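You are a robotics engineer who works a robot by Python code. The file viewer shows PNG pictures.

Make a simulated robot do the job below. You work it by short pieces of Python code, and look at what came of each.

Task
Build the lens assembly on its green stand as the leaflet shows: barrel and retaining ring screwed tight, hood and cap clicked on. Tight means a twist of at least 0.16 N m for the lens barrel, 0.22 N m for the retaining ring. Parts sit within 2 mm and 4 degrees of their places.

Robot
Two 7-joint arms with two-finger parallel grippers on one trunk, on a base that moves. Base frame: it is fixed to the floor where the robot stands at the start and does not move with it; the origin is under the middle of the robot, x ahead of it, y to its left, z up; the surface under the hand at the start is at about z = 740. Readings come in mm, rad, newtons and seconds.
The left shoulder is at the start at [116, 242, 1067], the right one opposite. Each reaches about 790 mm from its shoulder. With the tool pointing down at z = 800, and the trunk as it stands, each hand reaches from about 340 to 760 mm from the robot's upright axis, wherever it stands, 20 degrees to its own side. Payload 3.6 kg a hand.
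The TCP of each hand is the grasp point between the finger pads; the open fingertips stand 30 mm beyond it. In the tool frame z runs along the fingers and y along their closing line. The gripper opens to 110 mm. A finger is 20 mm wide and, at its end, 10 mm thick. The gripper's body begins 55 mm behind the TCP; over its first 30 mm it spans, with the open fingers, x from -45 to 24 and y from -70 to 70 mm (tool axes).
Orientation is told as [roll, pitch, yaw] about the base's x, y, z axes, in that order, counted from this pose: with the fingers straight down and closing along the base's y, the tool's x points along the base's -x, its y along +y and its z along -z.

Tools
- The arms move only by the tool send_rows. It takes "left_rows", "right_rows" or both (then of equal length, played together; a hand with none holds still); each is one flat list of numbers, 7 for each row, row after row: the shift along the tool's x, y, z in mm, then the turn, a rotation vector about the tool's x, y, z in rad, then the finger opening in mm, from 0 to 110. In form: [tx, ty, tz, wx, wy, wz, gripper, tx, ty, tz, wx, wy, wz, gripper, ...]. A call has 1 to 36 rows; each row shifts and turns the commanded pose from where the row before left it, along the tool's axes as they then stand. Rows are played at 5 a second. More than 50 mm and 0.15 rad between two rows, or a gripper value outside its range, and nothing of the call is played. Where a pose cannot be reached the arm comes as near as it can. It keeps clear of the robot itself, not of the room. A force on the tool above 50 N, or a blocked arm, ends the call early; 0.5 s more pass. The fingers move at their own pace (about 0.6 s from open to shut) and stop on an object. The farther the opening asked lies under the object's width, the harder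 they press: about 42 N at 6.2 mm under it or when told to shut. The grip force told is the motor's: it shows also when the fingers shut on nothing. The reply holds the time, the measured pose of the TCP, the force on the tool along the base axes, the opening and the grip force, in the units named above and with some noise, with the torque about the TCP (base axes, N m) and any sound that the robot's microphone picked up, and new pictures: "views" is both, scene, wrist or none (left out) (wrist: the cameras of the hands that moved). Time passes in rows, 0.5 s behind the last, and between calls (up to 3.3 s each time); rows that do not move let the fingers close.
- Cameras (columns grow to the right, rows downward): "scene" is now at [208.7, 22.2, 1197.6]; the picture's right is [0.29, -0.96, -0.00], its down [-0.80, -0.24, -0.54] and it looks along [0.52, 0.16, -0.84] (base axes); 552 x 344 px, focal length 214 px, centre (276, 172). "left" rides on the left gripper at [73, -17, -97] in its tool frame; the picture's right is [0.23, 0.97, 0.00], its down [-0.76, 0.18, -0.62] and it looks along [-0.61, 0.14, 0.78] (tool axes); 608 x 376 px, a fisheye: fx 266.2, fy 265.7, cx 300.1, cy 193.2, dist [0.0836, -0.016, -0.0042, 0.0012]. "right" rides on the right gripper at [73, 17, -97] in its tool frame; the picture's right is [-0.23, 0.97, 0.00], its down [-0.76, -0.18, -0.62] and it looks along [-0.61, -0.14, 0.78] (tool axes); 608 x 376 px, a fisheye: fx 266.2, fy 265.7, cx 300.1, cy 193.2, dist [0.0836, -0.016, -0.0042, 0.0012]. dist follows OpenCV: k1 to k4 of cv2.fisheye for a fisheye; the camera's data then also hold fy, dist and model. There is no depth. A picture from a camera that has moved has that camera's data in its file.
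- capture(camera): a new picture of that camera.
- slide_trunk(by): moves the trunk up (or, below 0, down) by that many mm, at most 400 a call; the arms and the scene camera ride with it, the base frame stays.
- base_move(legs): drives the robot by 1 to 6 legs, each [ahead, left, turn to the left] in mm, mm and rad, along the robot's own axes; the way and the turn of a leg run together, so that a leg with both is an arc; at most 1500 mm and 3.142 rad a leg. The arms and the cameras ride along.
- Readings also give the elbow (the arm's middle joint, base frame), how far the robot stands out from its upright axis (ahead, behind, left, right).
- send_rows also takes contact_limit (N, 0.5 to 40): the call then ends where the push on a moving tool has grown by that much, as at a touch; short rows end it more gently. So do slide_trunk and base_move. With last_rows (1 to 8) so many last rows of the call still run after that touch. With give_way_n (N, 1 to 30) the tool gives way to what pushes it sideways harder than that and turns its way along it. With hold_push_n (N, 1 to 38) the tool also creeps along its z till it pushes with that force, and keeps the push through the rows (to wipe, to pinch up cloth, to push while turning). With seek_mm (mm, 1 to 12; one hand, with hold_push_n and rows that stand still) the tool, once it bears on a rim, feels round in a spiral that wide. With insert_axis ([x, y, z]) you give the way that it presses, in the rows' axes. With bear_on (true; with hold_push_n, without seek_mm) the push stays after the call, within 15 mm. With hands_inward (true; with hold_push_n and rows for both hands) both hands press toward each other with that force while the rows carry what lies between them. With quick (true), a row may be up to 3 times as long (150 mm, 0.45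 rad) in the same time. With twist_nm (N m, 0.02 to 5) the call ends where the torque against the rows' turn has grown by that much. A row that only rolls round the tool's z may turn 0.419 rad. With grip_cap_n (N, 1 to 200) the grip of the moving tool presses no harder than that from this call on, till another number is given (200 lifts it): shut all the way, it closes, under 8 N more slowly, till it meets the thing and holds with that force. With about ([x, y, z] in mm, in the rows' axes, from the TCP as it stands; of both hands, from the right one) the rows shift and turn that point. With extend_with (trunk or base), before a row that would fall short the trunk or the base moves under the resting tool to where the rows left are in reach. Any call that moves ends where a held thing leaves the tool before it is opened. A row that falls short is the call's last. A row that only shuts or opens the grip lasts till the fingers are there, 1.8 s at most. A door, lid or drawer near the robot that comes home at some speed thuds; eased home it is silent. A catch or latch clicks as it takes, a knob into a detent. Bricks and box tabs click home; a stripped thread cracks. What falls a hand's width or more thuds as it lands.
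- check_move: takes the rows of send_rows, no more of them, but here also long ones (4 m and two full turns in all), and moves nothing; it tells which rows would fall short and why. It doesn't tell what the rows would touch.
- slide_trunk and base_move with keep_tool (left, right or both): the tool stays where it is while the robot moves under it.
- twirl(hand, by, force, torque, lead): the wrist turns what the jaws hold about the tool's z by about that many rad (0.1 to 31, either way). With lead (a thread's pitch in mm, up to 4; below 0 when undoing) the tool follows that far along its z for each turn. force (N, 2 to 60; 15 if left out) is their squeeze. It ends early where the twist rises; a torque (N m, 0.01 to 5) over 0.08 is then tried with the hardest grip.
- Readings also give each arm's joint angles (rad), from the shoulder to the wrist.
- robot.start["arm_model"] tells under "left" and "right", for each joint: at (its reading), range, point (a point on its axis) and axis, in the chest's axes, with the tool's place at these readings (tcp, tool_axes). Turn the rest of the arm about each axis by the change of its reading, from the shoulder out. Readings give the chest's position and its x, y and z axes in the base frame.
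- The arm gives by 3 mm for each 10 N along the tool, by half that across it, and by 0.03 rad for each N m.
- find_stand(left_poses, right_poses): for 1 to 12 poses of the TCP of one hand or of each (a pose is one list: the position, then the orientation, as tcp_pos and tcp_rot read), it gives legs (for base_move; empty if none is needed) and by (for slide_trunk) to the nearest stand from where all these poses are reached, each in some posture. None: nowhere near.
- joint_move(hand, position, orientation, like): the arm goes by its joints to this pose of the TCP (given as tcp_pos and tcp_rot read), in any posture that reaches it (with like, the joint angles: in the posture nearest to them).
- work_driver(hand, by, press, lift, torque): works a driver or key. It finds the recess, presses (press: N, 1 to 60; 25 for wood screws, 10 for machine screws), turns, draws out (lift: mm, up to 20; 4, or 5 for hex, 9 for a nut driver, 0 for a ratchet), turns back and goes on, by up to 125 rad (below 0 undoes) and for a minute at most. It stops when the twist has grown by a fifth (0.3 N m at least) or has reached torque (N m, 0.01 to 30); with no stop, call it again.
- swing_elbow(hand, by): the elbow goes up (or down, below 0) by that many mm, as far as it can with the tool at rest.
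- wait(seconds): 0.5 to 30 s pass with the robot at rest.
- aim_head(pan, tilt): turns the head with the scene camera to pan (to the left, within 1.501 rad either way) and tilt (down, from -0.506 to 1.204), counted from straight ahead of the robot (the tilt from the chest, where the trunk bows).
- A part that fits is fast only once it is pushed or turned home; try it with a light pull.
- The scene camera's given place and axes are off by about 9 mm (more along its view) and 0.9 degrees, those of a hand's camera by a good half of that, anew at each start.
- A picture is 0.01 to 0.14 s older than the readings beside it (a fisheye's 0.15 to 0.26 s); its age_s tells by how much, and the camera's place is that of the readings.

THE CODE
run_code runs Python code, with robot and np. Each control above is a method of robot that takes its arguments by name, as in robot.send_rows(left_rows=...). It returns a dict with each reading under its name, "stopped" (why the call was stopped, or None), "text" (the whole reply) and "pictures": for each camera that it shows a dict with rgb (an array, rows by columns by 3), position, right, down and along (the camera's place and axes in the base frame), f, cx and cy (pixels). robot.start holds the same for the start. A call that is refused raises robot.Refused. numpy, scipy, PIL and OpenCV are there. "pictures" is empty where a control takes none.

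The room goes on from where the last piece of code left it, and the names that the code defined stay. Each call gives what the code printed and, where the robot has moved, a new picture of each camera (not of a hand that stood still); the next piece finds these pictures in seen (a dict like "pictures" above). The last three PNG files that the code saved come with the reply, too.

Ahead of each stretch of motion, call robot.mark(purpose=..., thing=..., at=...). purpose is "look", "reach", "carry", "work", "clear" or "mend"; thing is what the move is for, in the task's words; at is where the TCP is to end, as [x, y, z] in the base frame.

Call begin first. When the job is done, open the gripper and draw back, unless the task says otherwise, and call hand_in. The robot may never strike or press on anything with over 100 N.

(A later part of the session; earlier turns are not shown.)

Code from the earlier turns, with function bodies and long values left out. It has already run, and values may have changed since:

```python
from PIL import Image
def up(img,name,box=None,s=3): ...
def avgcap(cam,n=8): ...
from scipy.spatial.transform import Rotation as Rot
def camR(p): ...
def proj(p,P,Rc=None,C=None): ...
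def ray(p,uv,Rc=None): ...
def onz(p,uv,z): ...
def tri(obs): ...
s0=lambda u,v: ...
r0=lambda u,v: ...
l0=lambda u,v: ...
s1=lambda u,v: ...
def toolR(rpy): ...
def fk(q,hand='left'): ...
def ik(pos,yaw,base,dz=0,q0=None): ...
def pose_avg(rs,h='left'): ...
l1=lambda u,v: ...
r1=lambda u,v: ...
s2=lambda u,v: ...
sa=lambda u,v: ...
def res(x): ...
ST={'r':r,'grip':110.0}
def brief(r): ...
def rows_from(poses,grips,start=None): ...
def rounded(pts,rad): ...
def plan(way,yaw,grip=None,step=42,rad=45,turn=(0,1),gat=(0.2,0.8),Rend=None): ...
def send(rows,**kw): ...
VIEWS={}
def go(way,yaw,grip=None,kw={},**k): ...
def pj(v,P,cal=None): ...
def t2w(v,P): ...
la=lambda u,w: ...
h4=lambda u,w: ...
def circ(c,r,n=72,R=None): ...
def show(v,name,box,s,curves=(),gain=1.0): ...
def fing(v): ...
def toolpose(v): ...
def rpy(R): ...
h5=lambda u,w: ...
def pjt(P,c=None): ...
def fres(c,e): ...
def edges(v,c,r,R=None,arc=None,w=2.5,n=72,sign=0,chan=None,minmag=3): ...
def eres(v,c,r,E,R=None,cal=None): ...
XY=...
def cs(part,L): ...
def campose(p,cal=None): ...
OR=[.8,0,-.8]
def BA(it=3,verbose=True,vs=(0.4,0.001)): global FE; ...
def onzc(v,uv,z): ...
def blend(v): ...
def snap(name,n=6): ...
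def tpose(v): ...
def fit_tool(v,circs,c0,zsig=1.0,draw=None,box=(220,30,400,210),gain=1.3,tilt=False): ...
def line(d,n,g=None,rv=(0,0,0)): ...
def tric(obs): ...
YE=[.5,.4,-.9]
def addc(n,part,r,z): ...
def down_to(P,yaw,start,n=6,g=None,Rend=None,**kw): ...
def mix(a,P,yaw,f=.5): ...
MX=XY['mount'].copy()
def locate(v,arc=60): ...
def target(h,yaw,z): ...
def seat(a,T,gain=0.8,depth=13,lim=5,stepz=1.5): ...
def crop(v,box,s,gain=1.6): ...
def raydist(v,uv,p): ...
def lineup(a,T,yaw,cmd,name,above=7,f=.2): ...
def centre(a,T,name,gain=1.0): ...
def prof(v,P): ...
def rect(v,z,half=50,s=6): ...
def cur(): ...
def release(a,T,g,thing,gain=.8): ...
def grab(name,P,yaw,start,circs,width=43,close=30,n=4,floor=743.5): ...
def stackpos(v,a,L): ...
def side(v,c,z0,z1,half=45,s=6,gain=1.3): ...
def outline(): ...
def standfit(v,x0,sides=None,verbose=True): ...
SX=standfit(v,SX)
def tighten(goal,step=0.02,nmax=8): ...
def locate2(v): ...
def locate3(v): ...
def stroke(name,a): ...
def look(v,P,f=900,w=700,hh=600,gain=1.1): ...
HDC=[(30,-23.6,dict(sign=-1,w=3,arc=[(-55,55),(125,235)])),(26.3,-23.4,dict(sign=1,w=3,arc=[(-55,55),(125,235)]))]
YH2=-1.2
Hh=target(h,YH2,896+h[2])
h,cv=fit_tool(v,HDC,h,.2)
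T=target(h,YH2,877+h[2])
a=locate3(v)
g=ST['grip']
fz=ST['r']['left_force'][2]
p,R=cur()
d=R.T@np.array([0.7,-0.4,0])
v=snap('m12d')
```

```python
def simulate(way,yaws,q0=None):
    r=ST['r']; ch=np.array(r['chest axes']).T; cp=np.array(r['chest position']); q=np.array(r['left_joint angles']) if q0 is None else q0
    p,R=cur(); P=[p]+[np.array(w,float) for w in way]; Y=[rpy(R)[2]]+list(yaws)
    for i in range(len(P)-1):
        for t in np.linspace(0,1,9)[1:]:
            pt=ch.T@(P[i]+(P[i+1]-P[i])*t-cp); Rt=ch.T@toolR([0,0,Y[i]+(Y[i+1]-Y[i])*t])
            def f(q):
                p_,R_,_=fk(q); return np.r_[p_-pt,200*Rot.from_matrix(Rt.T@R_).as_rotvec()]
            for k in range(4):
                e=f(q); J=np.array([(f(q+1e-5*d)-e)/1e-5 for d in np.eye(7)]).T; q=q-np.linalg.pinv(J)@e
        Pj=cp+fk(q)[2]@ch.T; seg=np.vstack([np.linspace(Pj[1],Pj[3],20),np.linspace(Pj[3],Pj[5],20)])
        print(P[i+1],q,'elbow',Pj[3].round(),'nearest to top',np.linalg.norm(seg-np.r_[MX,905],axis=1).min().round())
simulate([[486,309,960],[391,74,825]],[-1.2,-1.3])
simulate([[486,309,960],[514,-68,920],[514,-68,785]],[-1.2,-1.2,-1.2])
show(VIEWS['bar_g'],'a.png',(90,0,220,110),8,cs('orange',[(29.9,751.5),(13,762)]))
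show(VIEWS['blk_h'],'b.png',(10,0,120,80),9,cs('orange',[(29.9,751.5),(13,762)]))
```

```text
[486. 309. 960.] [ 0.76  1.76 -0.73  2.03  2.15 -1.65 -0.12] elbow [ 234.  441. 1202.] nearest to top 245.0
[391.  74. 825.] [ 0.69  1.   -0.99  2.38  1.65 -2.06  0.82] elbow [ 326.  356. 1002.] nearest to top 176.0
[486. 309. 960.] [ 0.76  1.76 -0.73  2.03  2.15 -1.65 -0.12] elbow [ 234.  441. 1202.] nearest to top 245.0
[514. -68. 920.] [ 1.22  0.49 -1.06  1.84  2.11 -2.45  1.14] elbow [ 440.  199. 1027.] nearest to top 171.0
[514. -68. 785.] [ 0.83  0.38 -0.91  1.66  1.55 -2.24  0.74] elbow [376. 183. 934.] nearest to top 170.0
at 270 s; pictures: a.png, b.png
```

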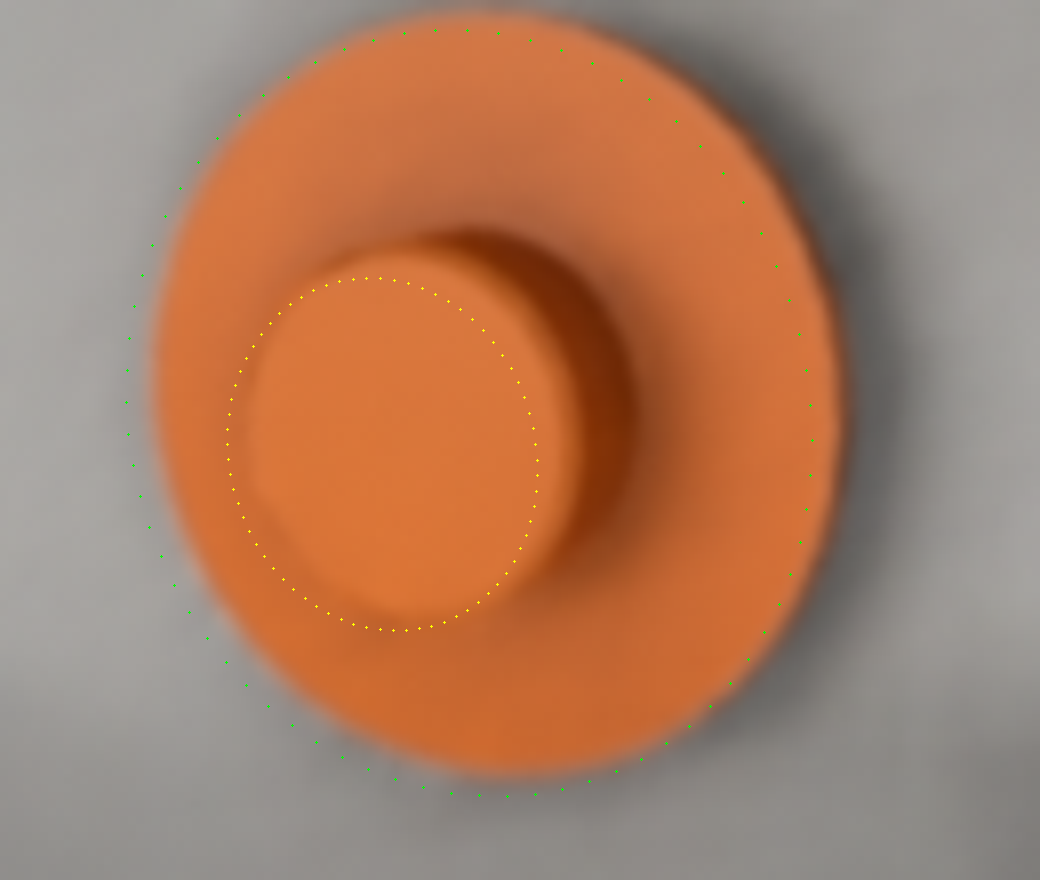

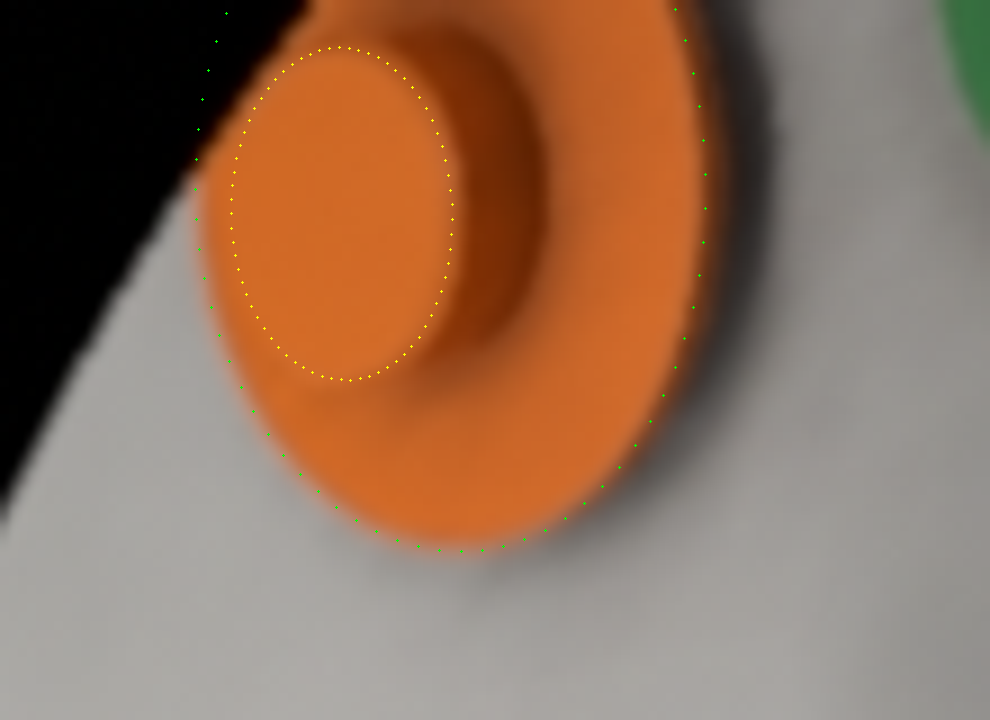

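```python
simulate([[486,309,960],[493,215,958],[500,120,950],[507,26,935],[514,-68,920]],[-1.2]*5)
robot.mark(purpose='clear',thing='hood',at=[485.5,309,917])
send([0,0,1.5,0,0,0,g, 0,0,0,0,0,0,72])
robot.mark(purpose='reach',thing='cap',at=[*XY['orange'],784])
p,R=cur(); YC=-1.2; Hh=np.r_[XY['orange'],828]
go([[p[0],p[1],968],[502,100,960],[*Hh[:2],910],Hh],YC,42,rad=[20,80,45],gat=(0.3,1))
v=snap('cap_h'); p,R=tpose(v)
CPC=[(29.9,-8,dict(sign=-1,chan=OR,w=4,arc=[(-60,60),(120,240)]))]
c,cv=fit_tool(v,CPC,R.T@(np.r_[XY['orange'],743.5]-p),.3,'a.png',gain=1.0); print(p+R@c)
```

```text
[486. 309. 960.] [ 0.76  1.76 -0.73  2.03  2.15 -1.65 -0.12] elbow [ 234.  441. 1202.] nearest to top 245.0
[493. 215. 958.] [ 0.81  1.41 -0.6   2.14  2.18 -2.06  0.4 ] elbow [ 293.  422. 1120.] nearest to top 243.0
[500. 120. 950.] [ 1.05  1.09 -0.81  2.14  2.24 -2.33  0.82] elbow [ 362.  364. 1069.] nearest to top 202.0
[507.  26. 935.] [ 1.18  0.8  -0.99  2.04  2.19 -2.39  1.04] elbow [ 414.  289. 1047.] nearest to top 160.0
[514. -68. 920.] [ 1.24  0.5  -1.09  1.84  2.1  -2.41  1.12] elbow [ 442.  201. 1032.] nearest to top 173.0
clock=270.4 | stopped=None | tcp_pos=[486.0, 307.9, 917.1] | tcp_rot=[0.004, 0.002, -1.201] | force=[0.0, -0.5, 0.3] | moment=[-0.03, 0.02, 0.01] | opening=72.3 | grasp_force=0.0 | joint angles=[0.726, 1.717, -0.819, 2.028, 2.011, -1.525, -0.145] | elbow=[240.6, 440.4, 1186.2] | chest position=[84.8, -90.8, 1161.6]
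   >> left joints allow a turn about the tool's z of: [2.793, -3.142]
clock=273.7 | stopped=None | tcp_pos=[514.4, -68.7, 828.7] | tcp_rot=[-0.003, 0.008, -1.202] | force=[0.2, 0.2, -0.6] | moment=[0.0, -0.01, -0.02] | opening=42.3 | grasp_force=0.1 | joint angles=[0.965, 0.433, -0.984, 1.738, 1.752, -2.318, 0.899] | elbow=[401.9, 190.5, 960.3] | chest position=[84.2, -90.3, 1160.9]
   >> left joints allow a turn about the tool's z of: [4.014, -2.094]
cap_h tcp [513.76 -68.79 829.35] [   -2.15     6.55 -1201.36]
tool-frame centre [-0.89  0.35 84.73] tilt deg [-0. -0.] [(48, -0.12, 0.12)]
[514.04 -69.04 744.61]
at 274 s; pictures: scene, left, a.png
```

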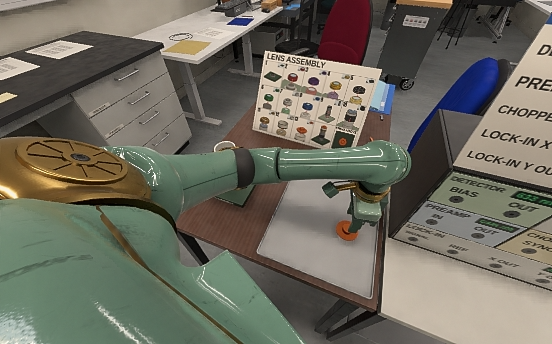

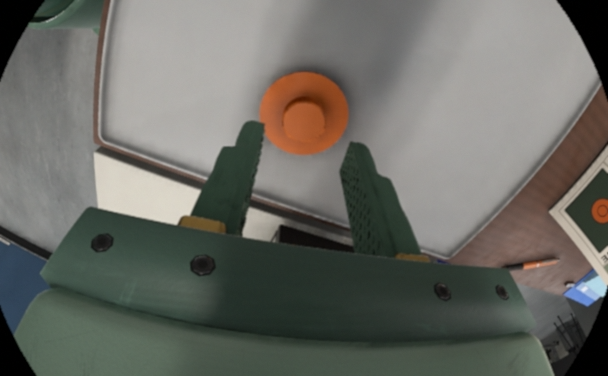

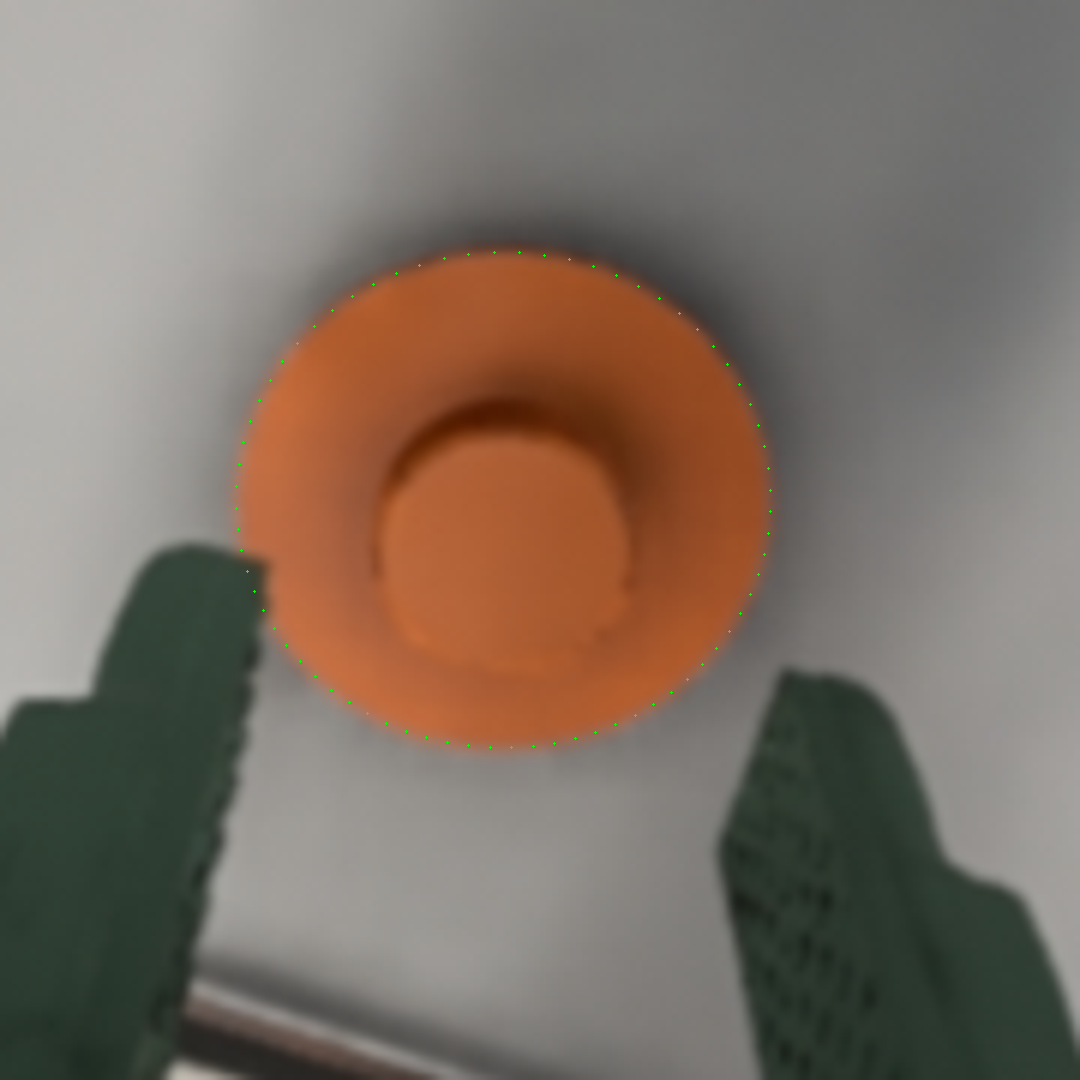

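```python
CPC=[(29.9,-8,dict(sign=-1,chan=OR,w=4.5,arc=[(-42,42),(145,215)]))]
h=grab('cap',[*(p+R@c)[:2],784.5],YC,mix((p,R),Hh,YC,.3),CPC,width=26.5,close=14)
robot.mark(purpose='carry',thing='cap',at=[MX[0],MX[1],937])
p,R=cur(); Hh=target(h,YC,915+h[2])
go([[p[0],p[1],950],[500,120,985],[*Hh[:2],985],Hh],YC,rad=[60,60,26],step=40)
v=snap('m13'); h,cv=fit_tool(v,CPC,h,.2); a=locate3(v)
show(v,'a.png',(210,30,410,230),6,cv+[circ([*MX,766.9],30.8),circ([*MX,901.4],30),circ([*MX,877],29.6)],1.2)
```

```text
clock=274.8 | stopped=None | tcp_pos=[514.3, -68.2, 783.9] | tcp_rot=[-0.001, -0.002, -1.2] | force=[-1.1, 0.9, 3.3] | moment=[0.05, 0.01, 0.02] | opening=42.1 | grasp_force=0.0 | joint angles=[0.864, 0.405, -0.958, 1.663, 1.555, -2.182, 0.735] | elbow=[381.0, 186.6, 943.7] | chest position=[83.7, -90.4, 1161.0]
   >> left joints allow a turn about the tool's z of: [3.665, -2.269]
cap_g tcp [513.34 -68.28 783.72] [   -0.56    -2.61 -1199.96]
tool-frame centre [-0.27  0.1  38.62] tilt deg [-0. -0.] [(31, -0.18, 0.16)]
clock=275.7 | stopped=None | tcp_pos=[514.4, -67.8, 784.0] | tcp_rot=[0.001, -0.002, -1.2] | force=[-0.3, 0.6, 1.8] | moment=[0.02, 0.01, 0.0] | opening=26.0 | grasp_force=32.4 | joint angles=[0.866, 0.407, -0.96, 1.665, 1.555, -2.183, 0.735] | elbow=[381.0, 186.6, 943.7] | chest position=[83.9, -90.3, 1160.9]
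   >> left_mean force: [-0.11, -0.18, 2.5]
   >> right_mean force: [-0.11, -0.14, -0.14]
   >> left joints allow a turn about the tool's z of: [3.665, -2.269]
cap_c tcp [513.48 -67.85 783.77] [    0.85    -2.49 -1199.85]
tool-frame centre [-0.51 -0.12 38.68] tilt deg [-0. -0.] [(30, -0.19, 0.18)]
zg 783.7414012200705
clock=279.3 | stopped=None | tcp_pos=[484.4, 312.3, 952.2] | tcp_rot=[0.001, -0.002, -1.2] | force=[0.2, 0.2, -0.4] | moment=[0.0, -0.02, 0.03] | opening=26.0 | grasp_force=32.3 | joint angles=[0.752, 1.768, -0.757, 2.032, 2.126, -1.607, -0.15] | elbow=[233.5, 441.0, 1205.4] | chest position=[84.1, -90.2, 1160.5]
   >> left joints allow a turn about the tool's z of: [2.793, -4.014]
m13 tcp [484.37 312.48 952.46] [    0.18    -2.63 -1200.64]
tool-frame centre [-0.13 -0.61 37.73] tilt deg [-0. -0.] [(31, -0.4, 0.81)]
tool-frame centre [ -1.76  -0.6  185.56] tilt deg [0. 0.] [(24, 0.0, 0.15)]
vision tcp [484.3  313.74 952.45]
stand [484.79 309.66] turn deg 9.69 half 74.8 53
blend [484.3  313.92 952.46]
at 279 s; pictures: scene, left, a.png
```

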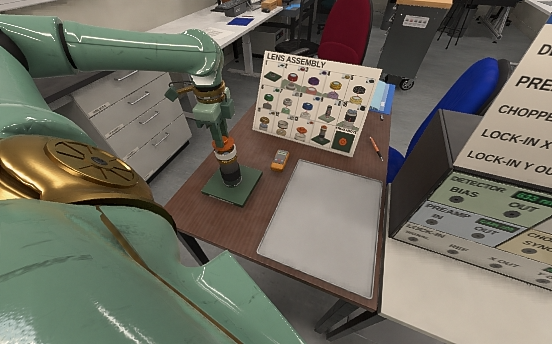

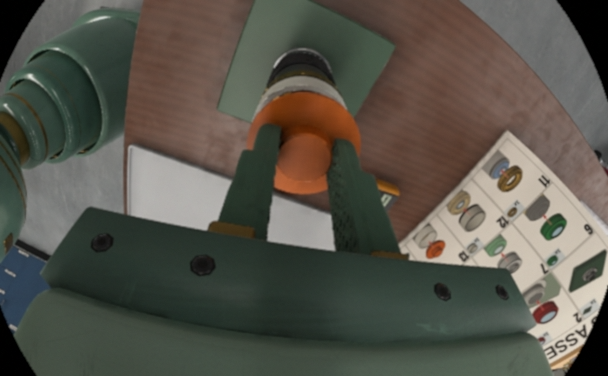

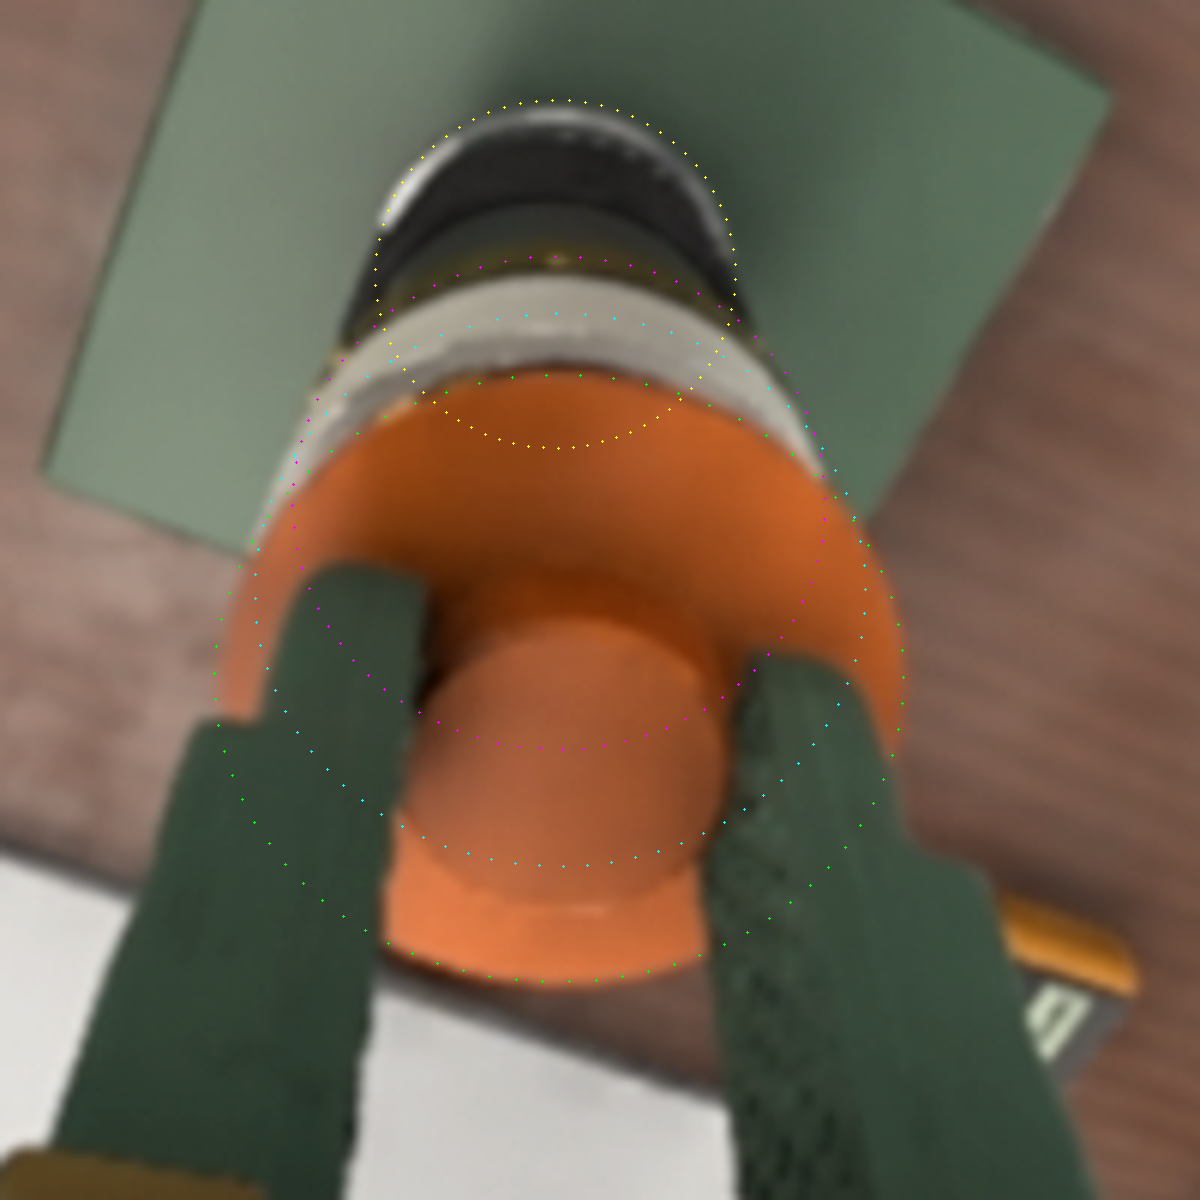

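```python
h=np.array([-0.35,-0.12,40.3]); T=target(h,YC,901.5+h[2])
down_to(T+[0,0,5],YC,mix(a,Hh,YC,.2),n=2)
v=snap('m13b'); a=locate3(v); print('to go',T-a[0])
seat(a,T,gain=.7,depth=17,lim=7)
v=snap('m13c'); a=locate3(v); print('off',T-a[0])
show(v,'a.png',(210,30,410,230),5,[],1.2)
```

```text
clock=280.1 | stopped=None | tcp_pos=[483.6, 310.0, 946.0] | tcp_rot=[-0.001, -0.002, -1.2] | force=[-0.7, 0.5, 0.7] | moment=[0.01, 0.01, 0.0] | opening=26.0 | grasp_force=32.6 | joint angles=[0.747, 1.761, -0.768, 2.035, 2.107, -1.59, -0.147] | elbow=[233.9, 445.7, 1201.8] | chest position=[84.1, -90.1, 1160.5]
   >> left joints allow a turn about the tool's z of: [2.793, -4.014]
m13b tcp [483.22 310.31 946.49] [   -1.13    -2.44 -1200.14]
tool-frame centre [  0.4    0.68 179.58] tilt deg [-0.  0.] [(24, -0.01, 0.14)]
vision tcp [484.13 311.31 946.49]
stand [483.78 310.01] turn deg 9.7 half 74.9 51
blend [484.14 311.46 946.49]
to go [ 0.43  0.36 -4.69]
clock=282.2 | stopped=stopped in row 8 (left hand): the force on the tool changed by as much as was asked; the commanded pose now lies on the row's line, as far along as the tool got | tcp_pos=[485.6, 311.3, 939.7] | tcp_rot=[0.001, -0.002, -1.2] | force=[-0.6, 1.7, 1.2] | moment=[0.03, 0.02, -0.02] | opening=26.0 | grasp_force=32.1 | joint angles=[0.738, 1.751, -0.775, 2.03, 2.086, -1.578, -0.15] | elbow=[236.6, 439.3, 1199.9] | chest position=[83.9, -90.1, 1160.5]
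   >> left joints allow a turn about the tool's z of: [2.793, -4.014]
   >> stopped in row 8 (left hand): the force on the tool changed by as much as was asked; the commanded pose now lies on the row's line, as far along as the tool got
m13c tcp [484.43 311.66 939.64] [    0.97    -2.08 -1200.55]
tool-frame centre [  0.45  -0.15 172.73] tilt deg [-0.  0.] [(24, -0.05, 0.23)]
vision tcp [484.6  311.35 939.63]
stand [484.82 311.18] turn deg 9.74 half 74.9 51
blend [484.51 311.56 939.63]
off [0.06 0.26 2.17]
at 282 s; pictures: scene, left, a.png
```

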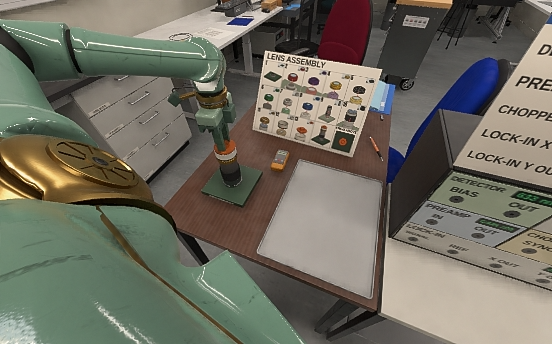

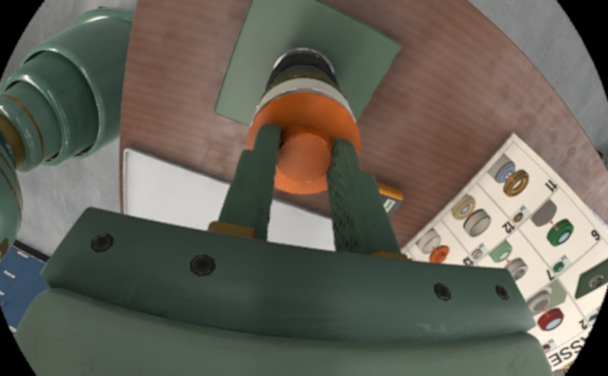

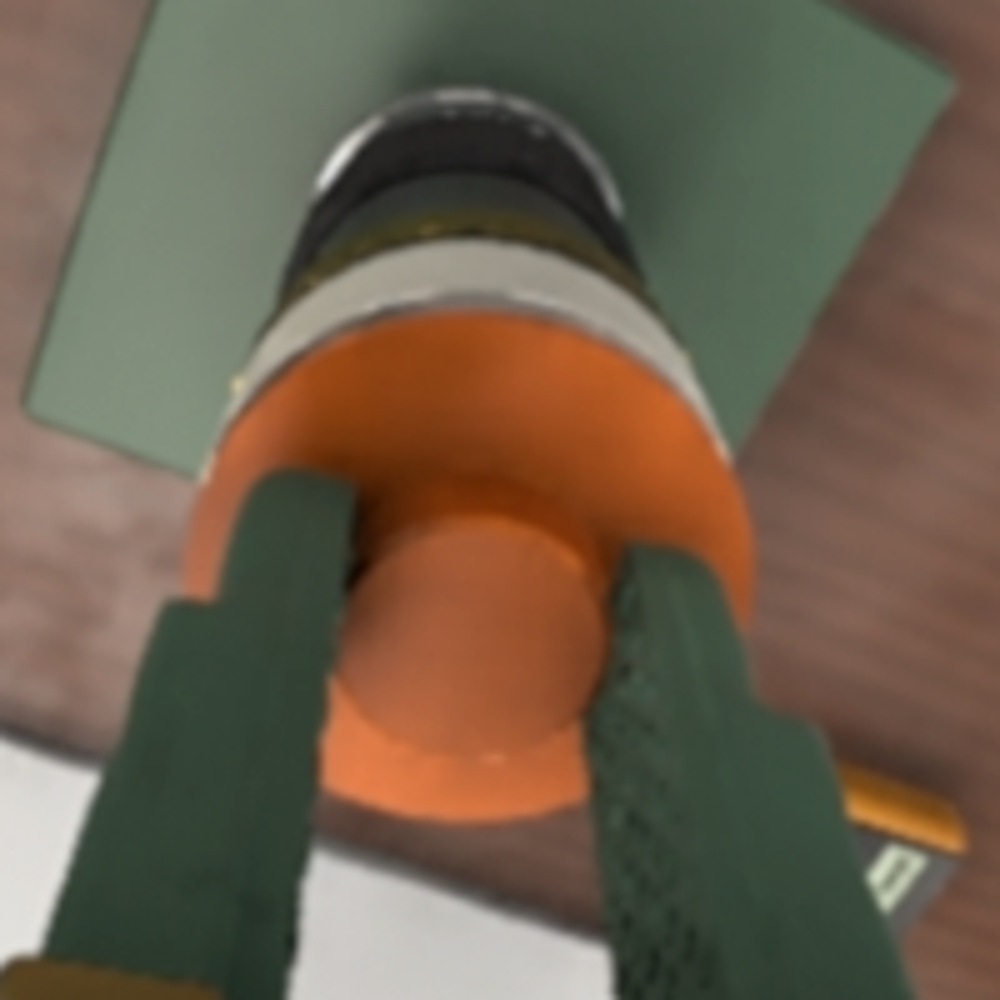

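```python
robot.mark(purpose='work',thing='cap',at=[484.6,311.7,935])
g=ST['grip']; d=a[1].T@np.array([0,0.3,0])
send([d[0],d[1],1,0,0,0,g]+[0,0,1.3,0,0,0,g]*10,contact_limit=18)
v=snap('m13d'); a=locate3(v); print('off',T-a[0])
show(v,'a.png',(210,30,410,230),5,[],1.2)
```

```text
clock=284.9 | stopped=stopped in row 11 (left hand): the force on the tool changed by as much as was asked; the commanded pose now lies on the row's line, as far along as the tool got | tcp_pos=[484.2, 311.9, 934.8] | tcp_rot=[0.0, 0.001, -1.203] | force=[-1.6, 0.4, 1.7] | moment=[0.09, 0.03, -0.03] | opening=26.0 | grasp_force=32.4 | joint angles=[0.731, 1.749, -0.782, 2.028, 2.075, -1.562, -0.157] | elbow=[234.2, 439.0, 1197.4] | chest position=[83.9, -90.2, 1160.4]
   >> left joints allow a turn about the tool's z of: [2.793, -4.189]
   >> heard: snap
   >> stopped in row 11 (left hand): the force on the tool changed by as much as was asked; the commanded pose now lies on the row's line, as far along as the tool got
m13d tcp [484.31 311.46 935.9 ] [    0.03    -0.15 -1201.51]
tool-frame centre [ -0.47  -0.08 169.  ] tilt deg [-0.  0.] [(24, -0.0, 0.31)]
vision tcp [484.48 311.94 935.9 ]
stand [484.56 310.32] turn deg 9.73 half 74.9 52
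blend [484.48 312.16 935.9 ]
off [ 0.09 -0.35  5.9 ]
at 285 s; pictures: scene, left, a.png
```

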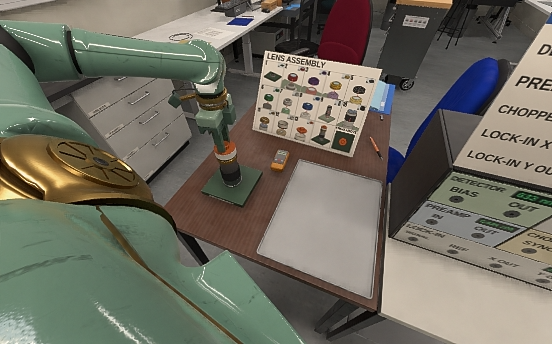

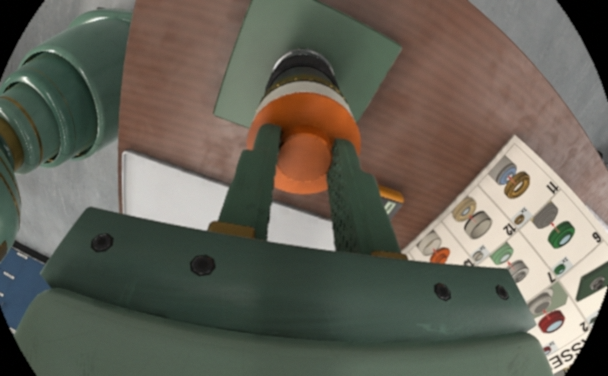

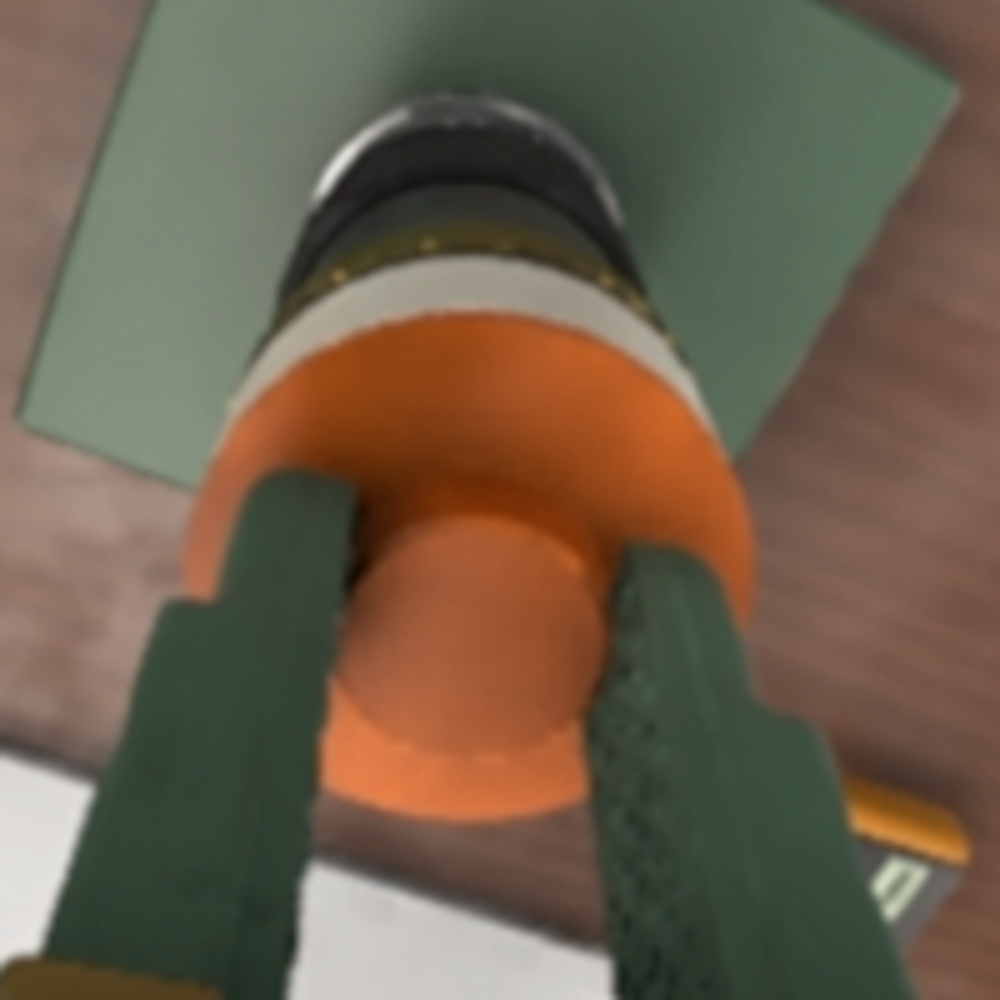

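```python
send([0,0,-1.1,0,0,0,g]*2+[0,0,0,0,0,0,g]*3)
```

```text
clock=286.0 | stopped=None | tcp_pos=[484.1, 311.9, 934.8] | tcp_rot=[-0.001, 0.001, -1.203] | force=[1.5, 0.8, -2.4] | moment=[0.09, -0.07, 0.01] | opening=26.0 | grasp_force=32.5 | joint angles=[0.731, 1.752, -0.782, 2.032, 2.073, -1.559, -0.155] | elbow=[235.6, 440.8, 1201.9] | chest position=[84.4, -89.9, 1160.5]
   >> left_mean force: [0.47, 1.43, -1.97]
   >> right_mean force: [0.41, 0.21, 0.0]
   >> left joints allow a turn about the tool's z of: [2.793, -4.189]
at 286 s; pictures: scene
```

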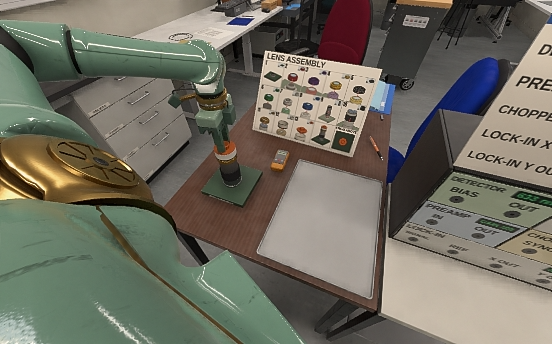

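```python
robot.mark(purpose='clear',thing='cap',at=[470,330,1060])
send([0,0,0.5,0,0,0,60])
p,R=cur(); go([[p[0],p[1],1000],[470,330,1060]],YC,100,rad=25,gat=(0.3,1))
v=snap('end'); standfit(v,SX); p,R=tpose(v)
c,cv=fit_tool(v,[(29.9,0,dict(sign=-1,chan=OR,w=4))],R.T@(np.r_[MX,905.3]-p),.3); print(p+R@c)
S3=avgcap('scene'); S3['cam']='scene'; Image.fromarray(side(S3,MX,740,950,s=5,gain=1.4)).save('b.png'); up(S3['rgb'],'a.png',(160,40,420,320),4)
```

```text
clock=286.7 | stopped=None | tcp_pos=[484.5, 311.2, 935.1] | tcp_rot=[-0.001, 0.001, -1.203] | force=[-0.4, 0.0, -0.3] | moment=[0.01, -0.01, -0.02] | opening=60.4 | grasp_force=0.0 | joint angles=[0.731, 1.751, -0.78, 2.032, 2.073, -1.562, -0.152] | elbow=[235.6, 440.8, 1201.9] | chest position=[84.2, -90.0, 1160.5]
   >> left joints allow a turn about the tool's z of: [2.793, -4.189]
clock=288.4 | stopped=None | tcp_pos=[470.4, 330.9, 1060.0] | tcp_rot=[-0.001, 0.001, -1.203] | force=[0.0, 0.2, -0.2] | moment=[0.02, 0.0, 0.02] | opening=100.3 | grasp_force=0.2 | joint angles=[0.792, 1.927, -0.543, 2.0, 2.475, -1.876, -0.131] | elbow=[202.5, 436.2, 1247.5] | chest position=[84.4, -89.8, 1160.2]
   >> left joints allow a turn about the tool's z of: [3.142, -3.84]
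end tcp [ 470.57  330.26 1060.61] [   -0.3     -1.6  -1200.79]
stand [485.   310.43] turn deg 9.77 half 74.7 68
tool-frame centre [-23.02   6.49 155.31] tilt deg [-0. -0.] [(72, -0.09, 0.09)]
[484.99 310.9  905.34]
at 288 s; pictures: scene, left, b.png, a.png
```

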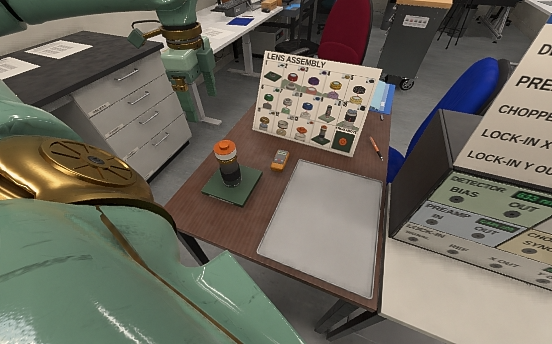

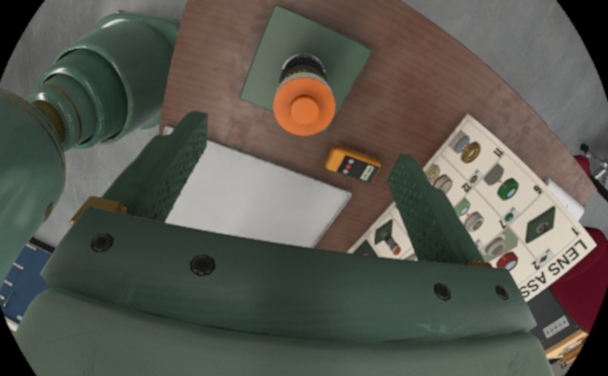

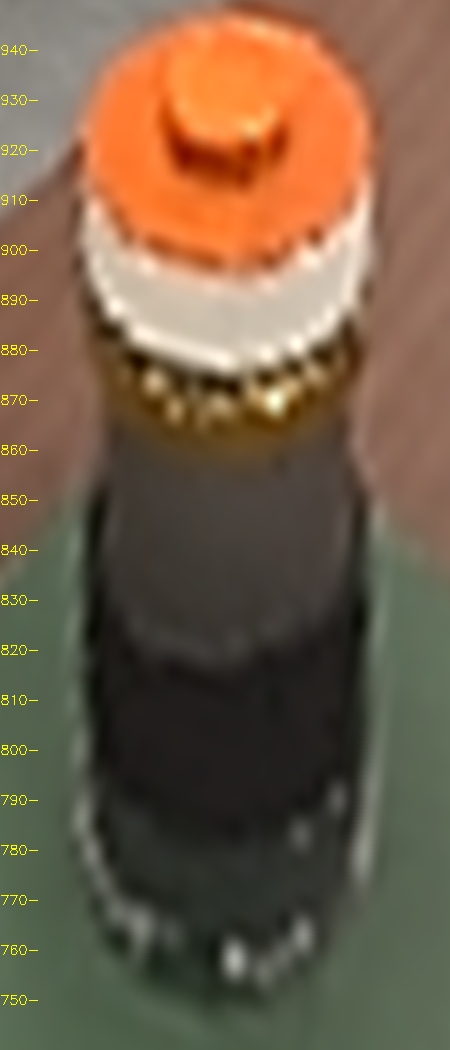

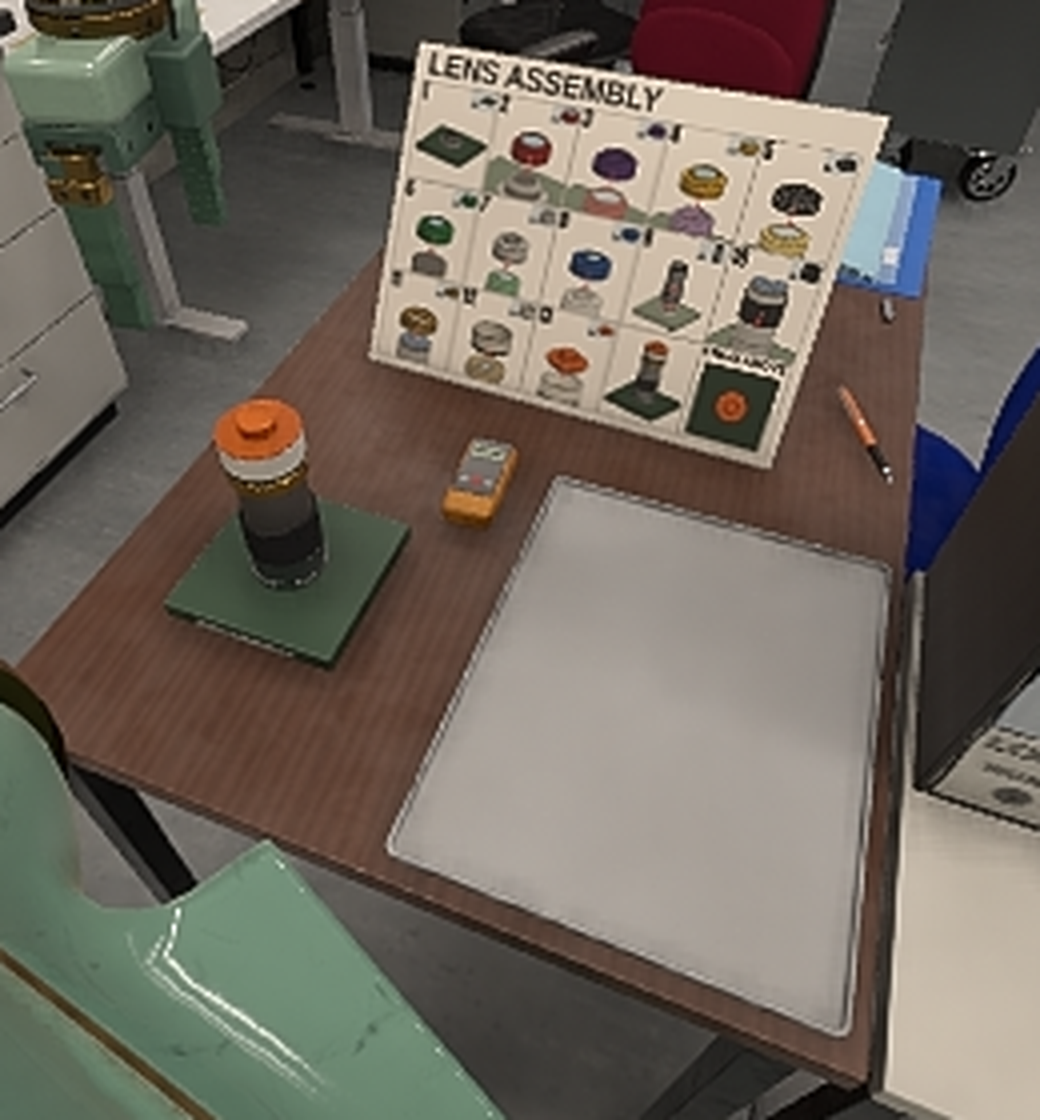

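Request:
hand_in()

```text
Handed in.
```

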